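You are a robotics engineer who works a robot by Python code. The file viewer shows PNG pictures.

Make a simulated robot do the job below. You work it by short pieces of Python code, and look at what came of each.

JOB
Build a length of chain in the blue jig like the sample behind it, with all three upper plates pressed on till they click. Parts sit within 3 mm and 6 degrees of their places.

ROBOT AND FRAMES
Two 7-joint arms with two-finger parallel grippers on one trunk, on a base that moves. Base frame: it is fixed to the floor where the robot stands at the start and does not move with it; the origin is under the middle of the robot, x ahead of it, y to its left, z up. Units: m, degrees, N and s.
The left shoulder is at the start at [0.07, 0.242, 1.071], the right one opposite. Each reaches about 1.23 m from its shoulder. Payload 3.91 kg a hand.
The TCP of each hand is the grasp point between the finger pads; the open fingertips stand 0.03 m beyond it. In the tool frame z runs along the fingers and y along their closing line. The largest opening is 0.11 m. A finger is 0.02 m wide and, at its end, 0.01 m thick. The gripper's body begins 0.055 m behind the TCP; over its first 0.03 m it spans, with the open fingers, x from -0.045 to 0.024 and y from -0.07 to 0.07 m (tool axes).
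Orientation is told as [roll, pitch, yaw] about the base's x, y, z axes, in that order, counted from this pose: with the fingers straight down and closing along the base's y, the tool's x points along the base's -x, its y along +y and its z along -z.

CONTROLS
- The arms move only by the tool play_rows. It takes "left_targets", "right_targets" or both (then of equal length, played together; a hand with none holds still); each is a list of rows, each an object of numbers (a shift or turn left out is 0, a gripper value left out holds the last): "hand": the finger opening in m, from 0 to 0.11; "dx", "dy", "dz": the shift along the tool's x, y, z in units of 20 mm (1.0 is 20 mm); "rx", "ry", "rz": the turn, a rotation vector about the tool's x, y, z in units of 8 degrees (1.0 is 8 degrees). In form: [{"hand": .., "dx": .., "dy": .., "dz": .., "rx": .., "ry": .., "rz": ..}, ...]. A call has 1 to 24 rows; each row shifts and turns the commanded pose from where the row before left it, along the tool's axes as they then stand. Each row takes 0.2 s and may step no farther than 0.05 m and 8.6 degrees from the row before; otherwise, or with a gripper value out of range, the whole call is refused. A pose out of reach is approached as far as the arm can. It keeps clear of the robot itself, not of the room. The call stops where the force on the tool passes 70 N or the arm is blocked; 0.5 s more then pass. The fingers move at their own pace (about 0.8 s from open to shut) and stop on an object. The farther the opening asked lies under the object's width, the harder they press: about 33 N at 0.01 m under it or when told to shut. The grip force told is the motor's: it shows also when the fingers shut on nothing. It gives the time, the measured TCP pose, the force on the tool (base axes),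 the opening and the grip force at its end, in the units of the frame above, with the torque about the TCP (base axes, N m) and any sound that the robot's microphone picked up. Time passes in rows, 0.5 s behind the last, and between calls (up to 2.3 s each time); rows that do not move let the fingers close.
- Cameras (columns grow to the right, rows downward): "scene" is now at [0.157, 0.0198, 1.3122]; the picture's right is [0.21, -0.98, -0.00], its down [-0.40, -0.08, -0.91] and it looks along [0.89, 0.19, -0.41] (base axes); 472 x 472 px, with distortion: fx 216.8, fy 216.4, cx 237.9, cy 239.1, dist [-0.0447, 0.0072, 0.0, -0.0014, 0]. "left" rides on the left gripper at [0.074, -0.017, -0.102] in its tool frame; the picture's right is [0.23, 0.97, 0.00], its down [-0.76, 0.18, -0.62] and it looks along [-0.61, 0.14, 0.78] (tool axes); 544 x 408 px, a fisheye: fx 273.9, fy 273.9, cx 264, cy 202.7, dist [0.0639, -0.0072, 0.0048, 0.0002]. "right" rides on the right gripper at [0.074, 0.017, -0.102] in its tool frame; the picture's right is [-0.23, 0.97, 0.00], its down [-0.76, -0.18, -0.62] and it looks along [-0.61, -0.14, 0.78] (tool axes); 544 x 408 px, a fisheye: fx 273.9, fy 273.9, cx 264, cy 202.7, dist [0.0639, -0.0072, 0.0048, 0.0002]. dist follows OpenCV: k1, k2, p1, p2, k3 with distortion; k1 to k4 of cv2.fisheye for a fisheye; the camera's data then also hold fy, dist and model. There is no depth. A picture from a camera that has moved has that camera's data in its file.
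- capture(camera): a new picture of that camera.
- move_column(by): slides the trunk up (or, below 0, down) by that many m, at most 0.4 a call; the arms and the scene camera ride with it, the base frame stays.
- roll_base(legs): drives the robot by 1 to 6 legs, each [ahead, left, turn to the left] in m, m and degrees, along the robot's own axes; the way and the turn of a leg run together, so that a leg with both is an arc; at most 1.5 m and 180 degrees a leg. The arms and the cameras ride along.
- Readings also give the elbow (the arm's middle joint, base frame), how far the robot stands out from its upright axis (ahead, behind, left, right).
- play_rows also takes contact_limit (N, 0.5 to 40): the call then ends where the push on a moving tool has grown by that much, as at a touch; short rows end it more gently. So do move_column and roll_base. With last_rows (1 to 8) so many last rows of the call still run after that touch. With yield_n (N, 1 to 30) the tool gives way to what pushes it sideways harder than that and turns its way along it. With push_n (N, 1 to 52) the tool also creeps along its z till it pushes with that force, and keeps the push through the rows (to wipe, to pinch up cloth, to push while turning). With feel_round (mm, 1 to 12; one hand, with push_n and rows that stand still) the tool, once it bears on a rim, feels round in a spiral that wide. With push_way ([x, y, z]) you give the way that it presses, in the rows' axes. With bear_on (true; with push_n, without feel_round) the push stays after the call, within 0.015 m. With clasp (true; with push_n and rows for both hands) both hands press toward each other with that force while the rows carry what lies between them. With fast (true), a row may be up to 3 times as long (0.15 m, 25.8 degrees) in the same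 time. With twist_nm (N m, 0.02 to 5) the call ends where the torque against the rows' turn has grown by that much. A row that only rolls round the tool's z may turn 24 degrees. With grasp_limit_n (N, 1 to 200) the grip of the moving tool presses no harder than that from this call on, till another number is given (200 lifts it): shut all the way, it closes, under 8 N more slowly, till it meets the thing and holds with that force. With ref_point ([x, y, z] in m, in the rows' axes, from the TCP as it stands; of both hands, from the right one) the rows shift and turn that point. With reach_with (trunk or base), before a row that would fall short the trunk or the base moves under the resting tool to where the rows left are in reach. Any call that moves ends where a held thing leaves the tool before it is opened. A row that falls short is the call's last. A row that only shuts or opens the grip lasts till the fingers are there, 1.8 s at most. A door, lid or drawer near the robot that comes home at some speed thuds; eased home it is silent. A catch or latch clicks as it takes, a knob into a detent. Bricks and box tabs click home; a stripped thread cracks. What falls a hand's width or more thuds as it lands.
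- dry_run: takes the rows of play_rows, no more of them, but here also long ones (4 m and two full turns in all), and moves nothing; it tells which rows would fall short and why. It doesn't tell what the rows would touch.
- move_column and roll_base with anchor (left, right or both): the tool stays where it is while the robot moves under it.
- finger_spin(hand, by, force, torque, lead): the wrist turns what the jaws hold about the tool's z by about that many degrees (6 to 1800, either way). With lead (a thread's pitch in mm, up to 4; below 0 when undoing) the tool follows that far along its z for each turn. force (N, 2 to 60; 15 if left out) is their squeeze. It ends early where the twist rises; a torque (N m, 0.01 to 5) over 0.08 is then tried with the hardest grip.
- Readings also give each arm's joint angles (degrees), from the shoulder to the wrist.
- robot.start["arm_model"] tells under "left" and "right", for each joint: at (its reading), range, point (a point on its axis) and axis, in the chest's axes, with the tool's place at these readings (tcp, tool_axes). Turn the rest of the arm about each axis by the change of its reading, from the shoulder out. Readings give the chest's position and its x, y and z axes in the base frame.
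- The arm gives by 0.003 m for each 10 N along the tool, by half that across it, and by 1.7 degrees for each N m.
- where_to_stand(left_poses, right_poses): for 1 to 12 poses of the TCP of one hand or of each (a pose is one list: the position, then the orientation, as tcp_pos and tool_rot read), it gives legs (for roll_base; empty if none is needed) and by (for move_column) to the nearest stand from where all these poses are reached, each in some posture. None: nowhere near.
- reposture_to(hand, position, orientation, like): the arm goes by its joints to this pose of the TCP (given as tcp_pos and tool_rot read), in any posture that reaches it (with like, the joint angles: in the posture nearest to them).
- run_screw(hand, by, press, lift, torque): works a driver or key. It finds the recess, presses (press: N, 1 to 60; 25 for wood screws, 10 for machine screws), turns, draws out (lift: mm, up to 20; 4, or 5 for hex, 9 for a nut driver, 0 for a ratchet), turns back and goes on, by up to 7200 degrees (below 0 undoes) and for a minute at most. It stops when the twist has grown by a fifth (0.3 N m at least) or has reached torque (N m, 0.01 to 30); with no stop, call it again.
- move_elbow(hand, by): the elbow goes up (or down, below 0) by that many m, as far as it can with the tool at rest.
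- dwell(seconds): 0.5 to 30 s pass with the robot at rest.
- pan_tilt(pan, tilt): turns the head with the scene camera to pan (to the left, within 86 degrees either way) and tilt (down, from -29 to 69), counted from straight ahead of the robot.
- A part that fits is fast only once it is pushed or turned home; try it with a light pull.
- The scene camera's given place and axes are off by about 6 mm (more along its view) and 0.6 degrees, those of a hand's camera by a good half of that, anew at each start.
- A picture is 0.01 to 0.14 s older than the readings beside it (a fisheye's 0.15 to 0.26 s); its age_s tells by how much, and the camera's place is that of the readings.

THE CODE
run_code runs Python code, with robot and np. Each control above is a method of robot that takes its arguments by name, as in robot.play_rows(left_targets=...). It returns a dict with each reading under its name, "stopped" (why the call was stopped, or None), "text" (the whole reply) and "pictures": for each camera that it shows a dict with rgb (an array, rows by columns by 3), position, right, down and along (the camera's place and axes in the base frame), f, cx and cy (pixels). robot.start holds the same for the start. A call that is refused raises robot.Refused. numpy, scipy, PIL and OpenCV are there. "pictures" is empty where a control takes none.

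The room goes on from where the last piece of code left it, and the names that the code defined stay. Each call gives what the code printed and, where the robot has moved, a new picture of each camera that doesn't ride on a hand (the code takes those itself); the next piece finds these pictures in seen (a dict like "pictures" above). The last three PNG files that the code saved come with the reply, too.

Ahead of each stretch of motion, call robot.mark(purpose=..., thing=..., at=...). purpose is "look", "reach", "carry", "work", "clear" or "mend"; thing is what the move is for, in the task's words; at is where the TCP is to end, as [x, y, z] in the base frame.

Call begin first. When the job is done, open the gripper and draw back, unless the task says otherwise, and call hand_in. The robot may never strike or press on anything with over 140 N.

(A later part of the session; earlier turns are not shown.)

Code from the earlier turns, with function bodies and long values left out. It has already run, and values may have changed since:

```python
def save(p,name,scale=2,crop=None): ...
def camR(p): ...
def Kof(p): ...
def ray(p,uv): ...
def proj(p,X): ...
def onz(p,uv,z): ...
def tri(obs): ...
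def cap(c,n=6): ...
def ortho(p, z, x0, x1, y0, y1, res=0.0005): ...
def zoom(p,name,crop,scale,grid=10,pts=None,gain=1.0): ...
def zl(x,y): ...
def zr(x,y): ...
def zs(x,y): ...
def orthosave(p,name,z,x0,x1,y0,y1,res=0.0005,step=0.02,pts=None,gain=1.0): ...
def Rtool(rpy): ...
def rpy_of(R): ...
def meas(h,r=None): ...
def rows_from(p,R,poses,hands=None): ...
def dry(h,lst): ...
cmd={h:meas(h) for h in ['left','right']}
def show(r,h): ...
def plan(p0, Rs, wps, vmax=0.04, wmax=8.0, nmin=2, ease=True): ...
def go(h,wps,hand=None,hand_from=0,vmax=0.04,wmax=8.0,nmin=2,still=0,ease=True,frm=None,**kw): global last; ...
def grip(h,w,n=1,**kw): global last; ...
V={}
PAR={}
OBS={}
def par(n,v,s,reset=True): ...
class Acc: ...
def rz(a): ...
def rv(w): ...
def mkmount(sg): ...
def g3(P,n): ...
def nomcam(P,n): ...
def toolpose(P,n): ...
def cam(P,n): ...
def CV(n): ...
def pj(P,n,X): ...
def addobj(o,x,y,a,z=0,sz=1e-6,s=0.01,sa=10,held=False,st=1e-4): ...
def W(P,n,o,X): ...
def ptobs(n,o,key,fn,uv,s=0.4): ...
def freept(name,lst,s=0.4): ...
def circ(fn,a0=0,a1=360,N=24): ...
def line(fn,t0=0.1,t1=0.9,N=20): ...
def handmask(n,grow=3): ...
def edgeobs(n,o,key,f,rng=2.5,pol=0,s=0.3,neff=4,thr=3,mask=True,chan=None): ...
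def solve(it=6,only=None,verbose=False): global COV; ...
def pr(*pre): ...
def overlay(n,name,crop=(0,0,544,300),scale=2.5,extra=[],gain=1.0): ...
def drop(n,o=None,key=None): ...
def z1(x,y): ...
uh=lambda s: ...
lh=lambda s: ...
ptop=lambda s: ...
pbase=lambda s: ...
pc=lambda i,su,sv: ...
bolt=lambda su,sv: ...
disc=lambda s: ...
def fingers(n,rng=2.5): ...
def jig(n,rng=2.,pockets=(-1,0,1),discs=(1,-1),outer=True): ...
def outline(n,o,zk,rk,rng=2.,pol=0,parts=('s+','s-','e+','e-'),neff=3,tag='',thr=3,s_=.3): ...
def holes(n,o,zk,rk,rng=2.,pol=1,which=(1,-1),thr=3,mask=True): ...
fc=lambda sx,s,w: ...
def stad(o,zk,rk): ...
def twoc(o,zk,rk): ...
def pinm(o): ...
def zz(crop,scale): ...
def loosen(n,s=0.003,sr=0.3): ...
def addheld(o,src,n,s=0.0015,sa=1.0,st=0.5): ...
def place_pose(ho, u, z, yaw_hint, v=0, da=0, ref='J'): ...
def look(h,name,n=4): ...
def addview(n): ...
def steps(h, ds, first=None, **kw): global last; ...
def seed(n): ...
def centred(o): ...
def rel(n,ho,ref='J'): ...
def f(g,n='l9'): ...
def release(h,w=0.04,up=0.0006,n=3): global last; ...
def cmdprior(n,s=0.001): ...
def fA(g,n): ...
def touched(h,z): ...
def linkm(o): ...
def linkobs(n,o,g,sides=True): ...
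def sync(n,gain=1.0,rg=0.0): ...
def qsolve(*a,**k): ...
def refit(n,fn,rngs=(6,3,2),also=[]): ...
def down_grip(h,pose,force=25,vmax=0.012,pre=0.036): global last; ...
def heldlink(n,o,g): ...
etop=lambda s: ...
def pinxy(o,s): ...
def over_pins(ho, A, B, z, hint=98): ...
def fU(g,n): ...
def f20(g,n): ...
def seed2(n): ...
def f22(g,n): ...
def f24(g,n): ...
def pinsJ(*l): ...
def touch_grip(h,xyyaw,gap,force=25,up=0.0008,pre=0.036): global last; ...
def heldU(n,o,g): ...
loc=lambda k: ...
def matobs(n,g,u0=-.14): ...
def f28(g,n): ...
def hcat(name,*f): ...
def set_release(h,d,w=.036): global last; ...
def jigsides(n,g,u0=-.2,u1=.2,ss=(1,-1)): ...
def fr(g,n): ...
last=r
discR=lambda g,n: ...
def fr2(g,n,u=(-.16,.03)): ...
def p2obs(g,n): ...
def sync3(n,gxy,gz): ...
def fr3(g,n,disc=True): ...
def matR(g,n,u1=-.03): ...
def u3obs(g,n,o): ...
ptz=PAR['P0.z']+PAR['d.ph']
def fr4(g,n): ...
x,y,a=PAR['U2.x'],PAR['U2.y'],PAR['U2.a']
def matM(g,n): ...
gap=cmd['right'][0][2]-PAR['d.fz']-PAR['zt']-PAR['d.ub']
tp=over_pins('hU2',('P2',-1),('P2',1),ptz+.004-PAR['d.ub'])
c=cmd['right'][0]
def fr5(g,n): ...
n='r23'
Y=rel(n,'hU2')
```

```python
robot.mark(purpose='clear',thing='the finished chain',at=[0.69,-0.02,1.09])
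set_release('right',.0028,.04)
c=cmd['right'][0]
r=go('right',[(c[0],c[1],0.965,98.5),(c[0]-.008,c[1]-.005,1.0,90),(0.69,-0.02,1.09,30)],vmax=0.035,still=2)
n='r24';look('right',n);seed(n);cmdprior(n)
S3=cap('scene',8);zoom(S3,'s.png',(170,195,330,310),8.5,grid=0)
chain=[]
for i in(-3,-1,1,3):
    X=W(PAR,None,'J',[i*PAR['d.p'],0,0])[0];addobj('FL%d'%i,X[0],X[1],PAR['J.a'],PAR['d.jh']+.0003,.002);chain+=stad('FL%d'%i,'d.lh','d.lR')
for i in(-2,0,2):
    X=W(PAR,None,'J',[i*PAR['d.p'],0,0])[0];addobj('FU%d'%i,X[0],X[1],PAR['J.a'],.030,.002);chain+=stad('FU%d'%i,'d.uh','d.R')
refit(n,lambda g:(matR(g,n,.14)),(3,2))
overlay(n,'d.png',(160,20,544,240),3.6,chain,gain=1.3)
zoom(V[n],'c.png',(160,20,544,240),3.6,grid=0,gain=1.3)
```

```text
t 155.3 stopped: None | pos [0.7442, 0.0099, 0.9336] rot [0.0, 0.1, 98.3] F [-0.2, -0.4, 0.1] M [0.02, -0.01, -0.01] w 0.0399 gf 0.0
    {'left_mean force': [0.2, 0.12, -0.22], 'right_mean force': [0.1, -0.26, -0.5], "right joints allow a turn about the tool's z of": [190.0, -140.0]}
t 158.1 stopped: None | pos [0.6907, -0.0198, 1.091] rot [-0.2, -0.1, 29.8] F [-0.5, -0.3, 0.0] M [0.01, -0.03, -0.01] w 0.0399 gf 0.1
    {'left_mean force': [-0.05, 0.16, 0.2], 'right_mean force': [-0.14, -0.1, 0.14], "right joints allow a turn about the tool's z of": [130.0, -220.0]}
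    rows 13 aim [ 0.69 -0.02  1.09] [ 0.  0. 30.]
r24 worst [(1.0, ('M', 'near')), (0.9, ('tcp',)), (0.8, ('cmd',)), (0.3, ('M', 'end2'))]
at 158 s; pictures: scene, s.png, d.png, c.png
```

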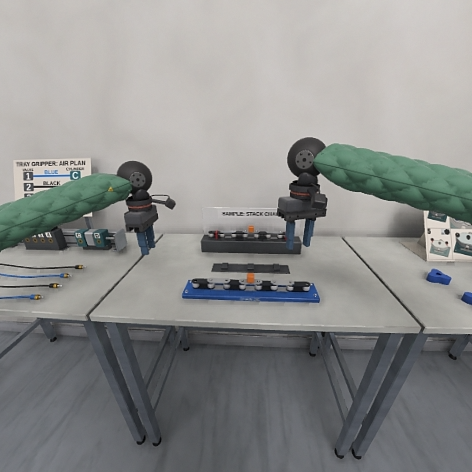

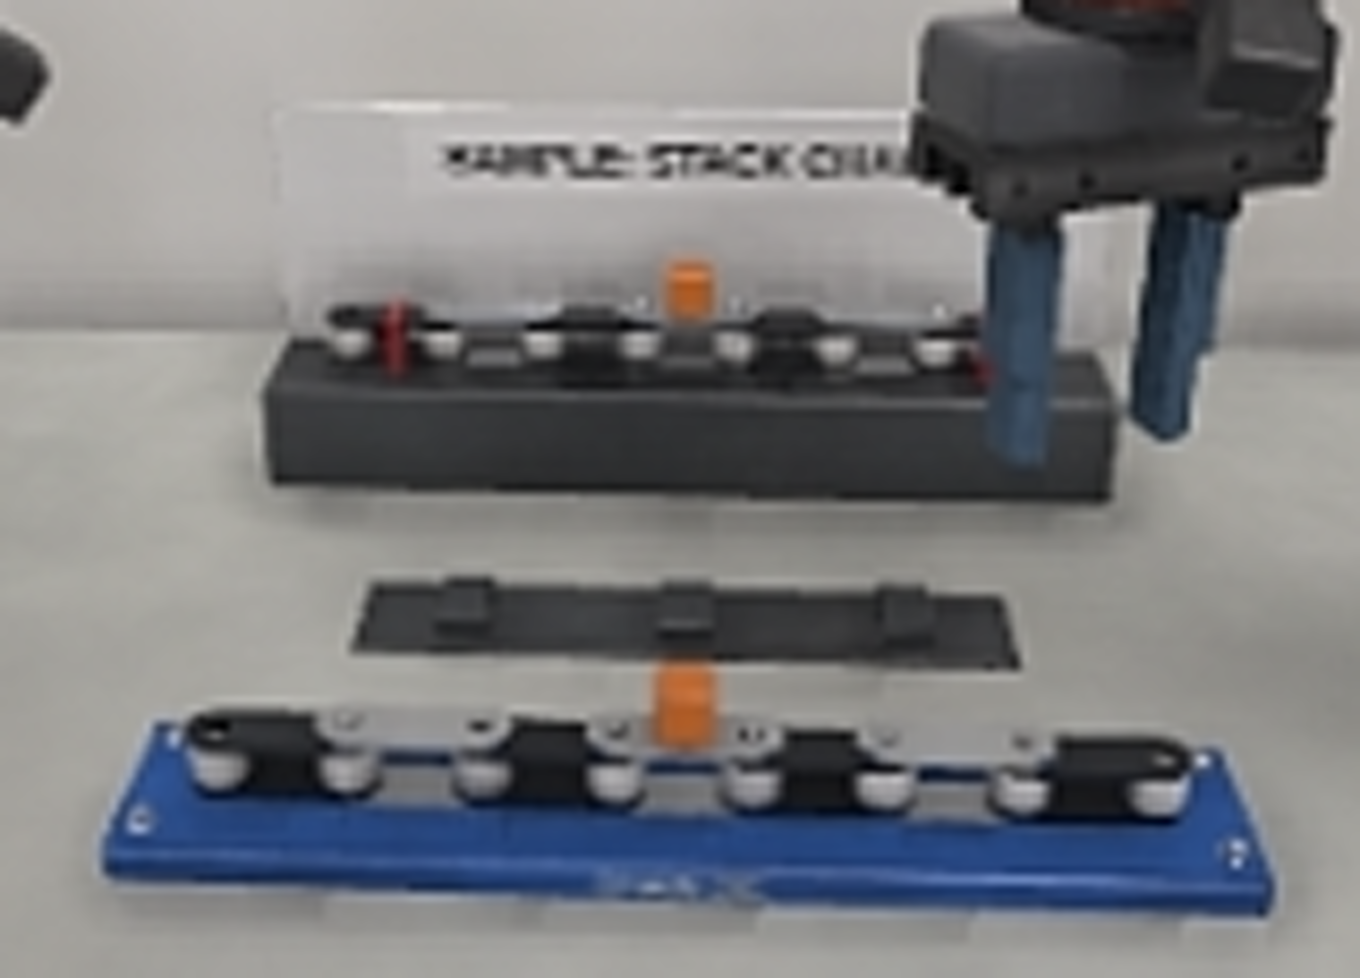

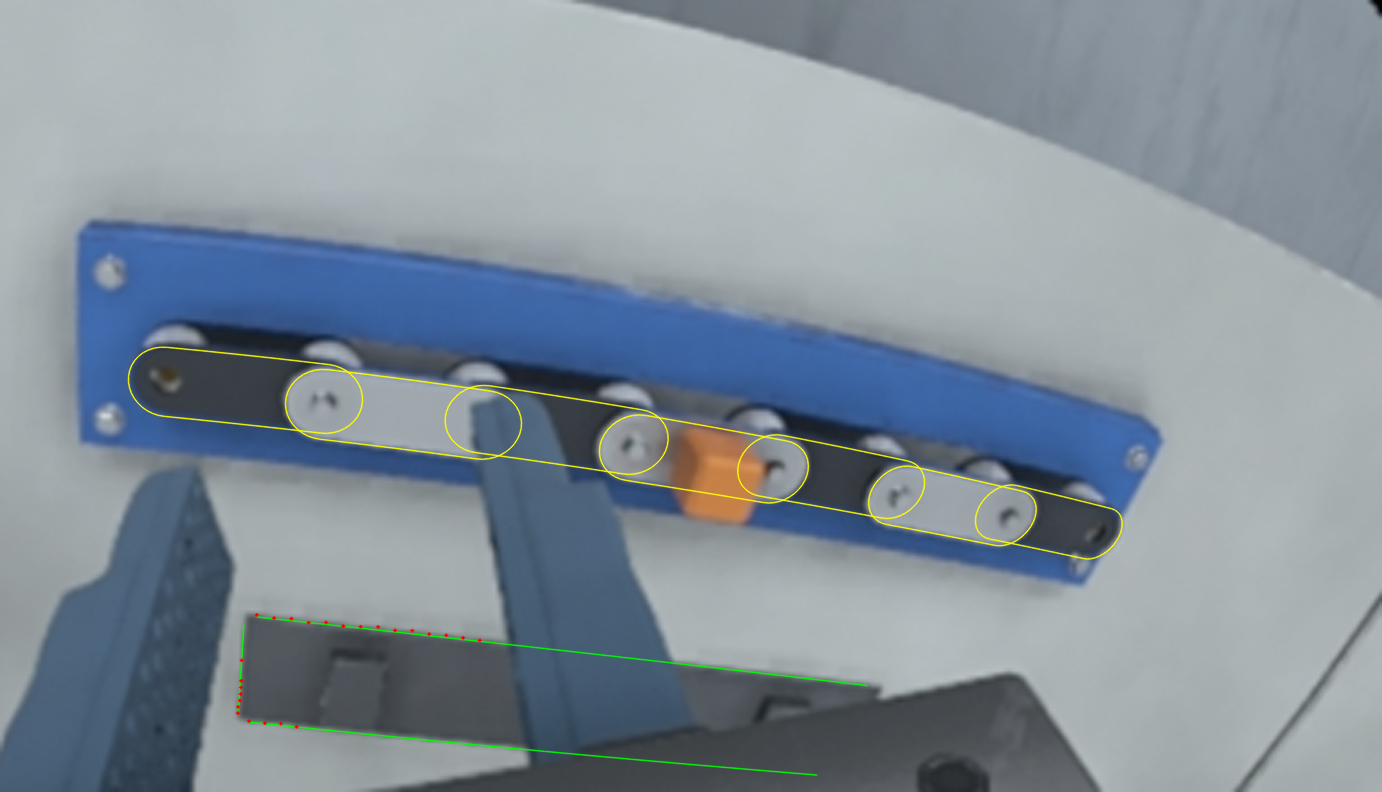

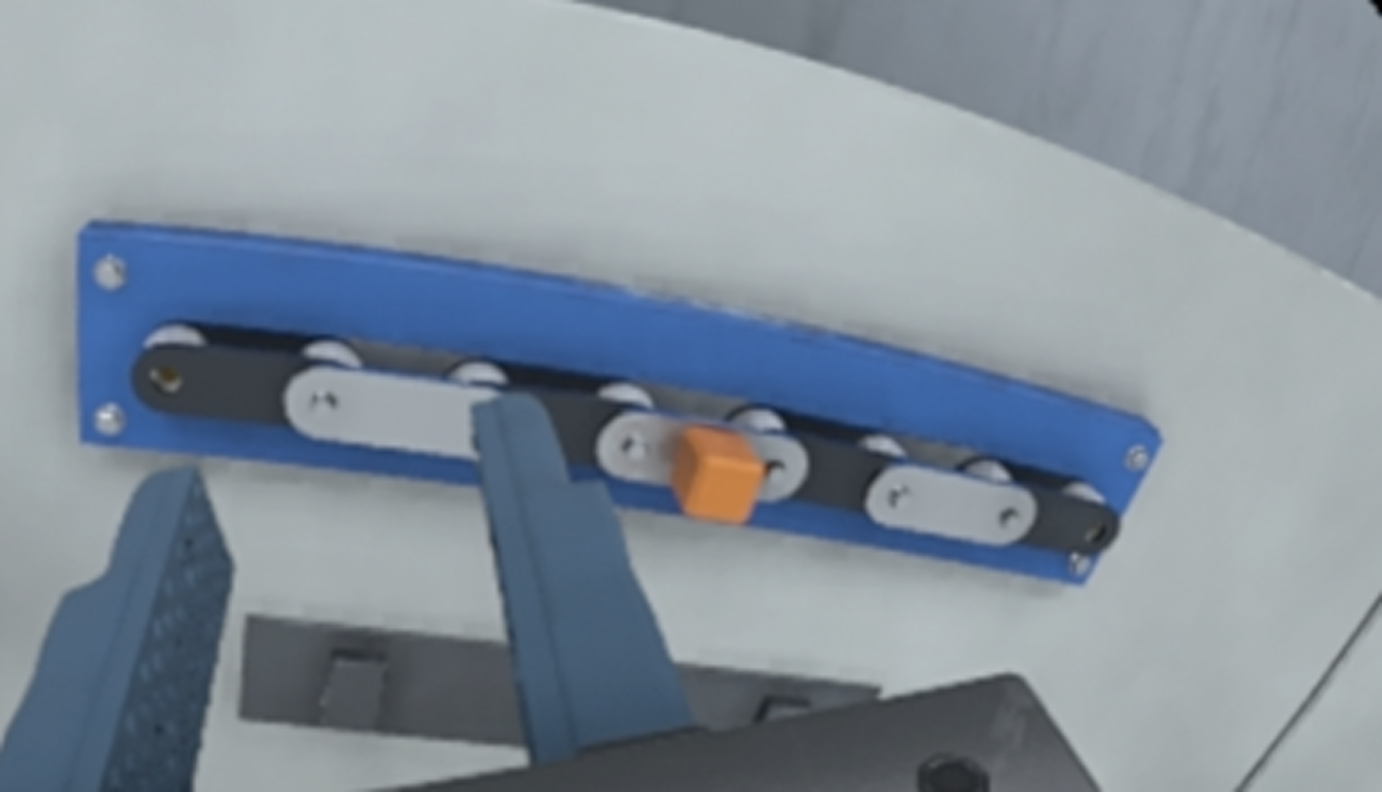

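Request:
hand_in()

```text
Handed in.
```

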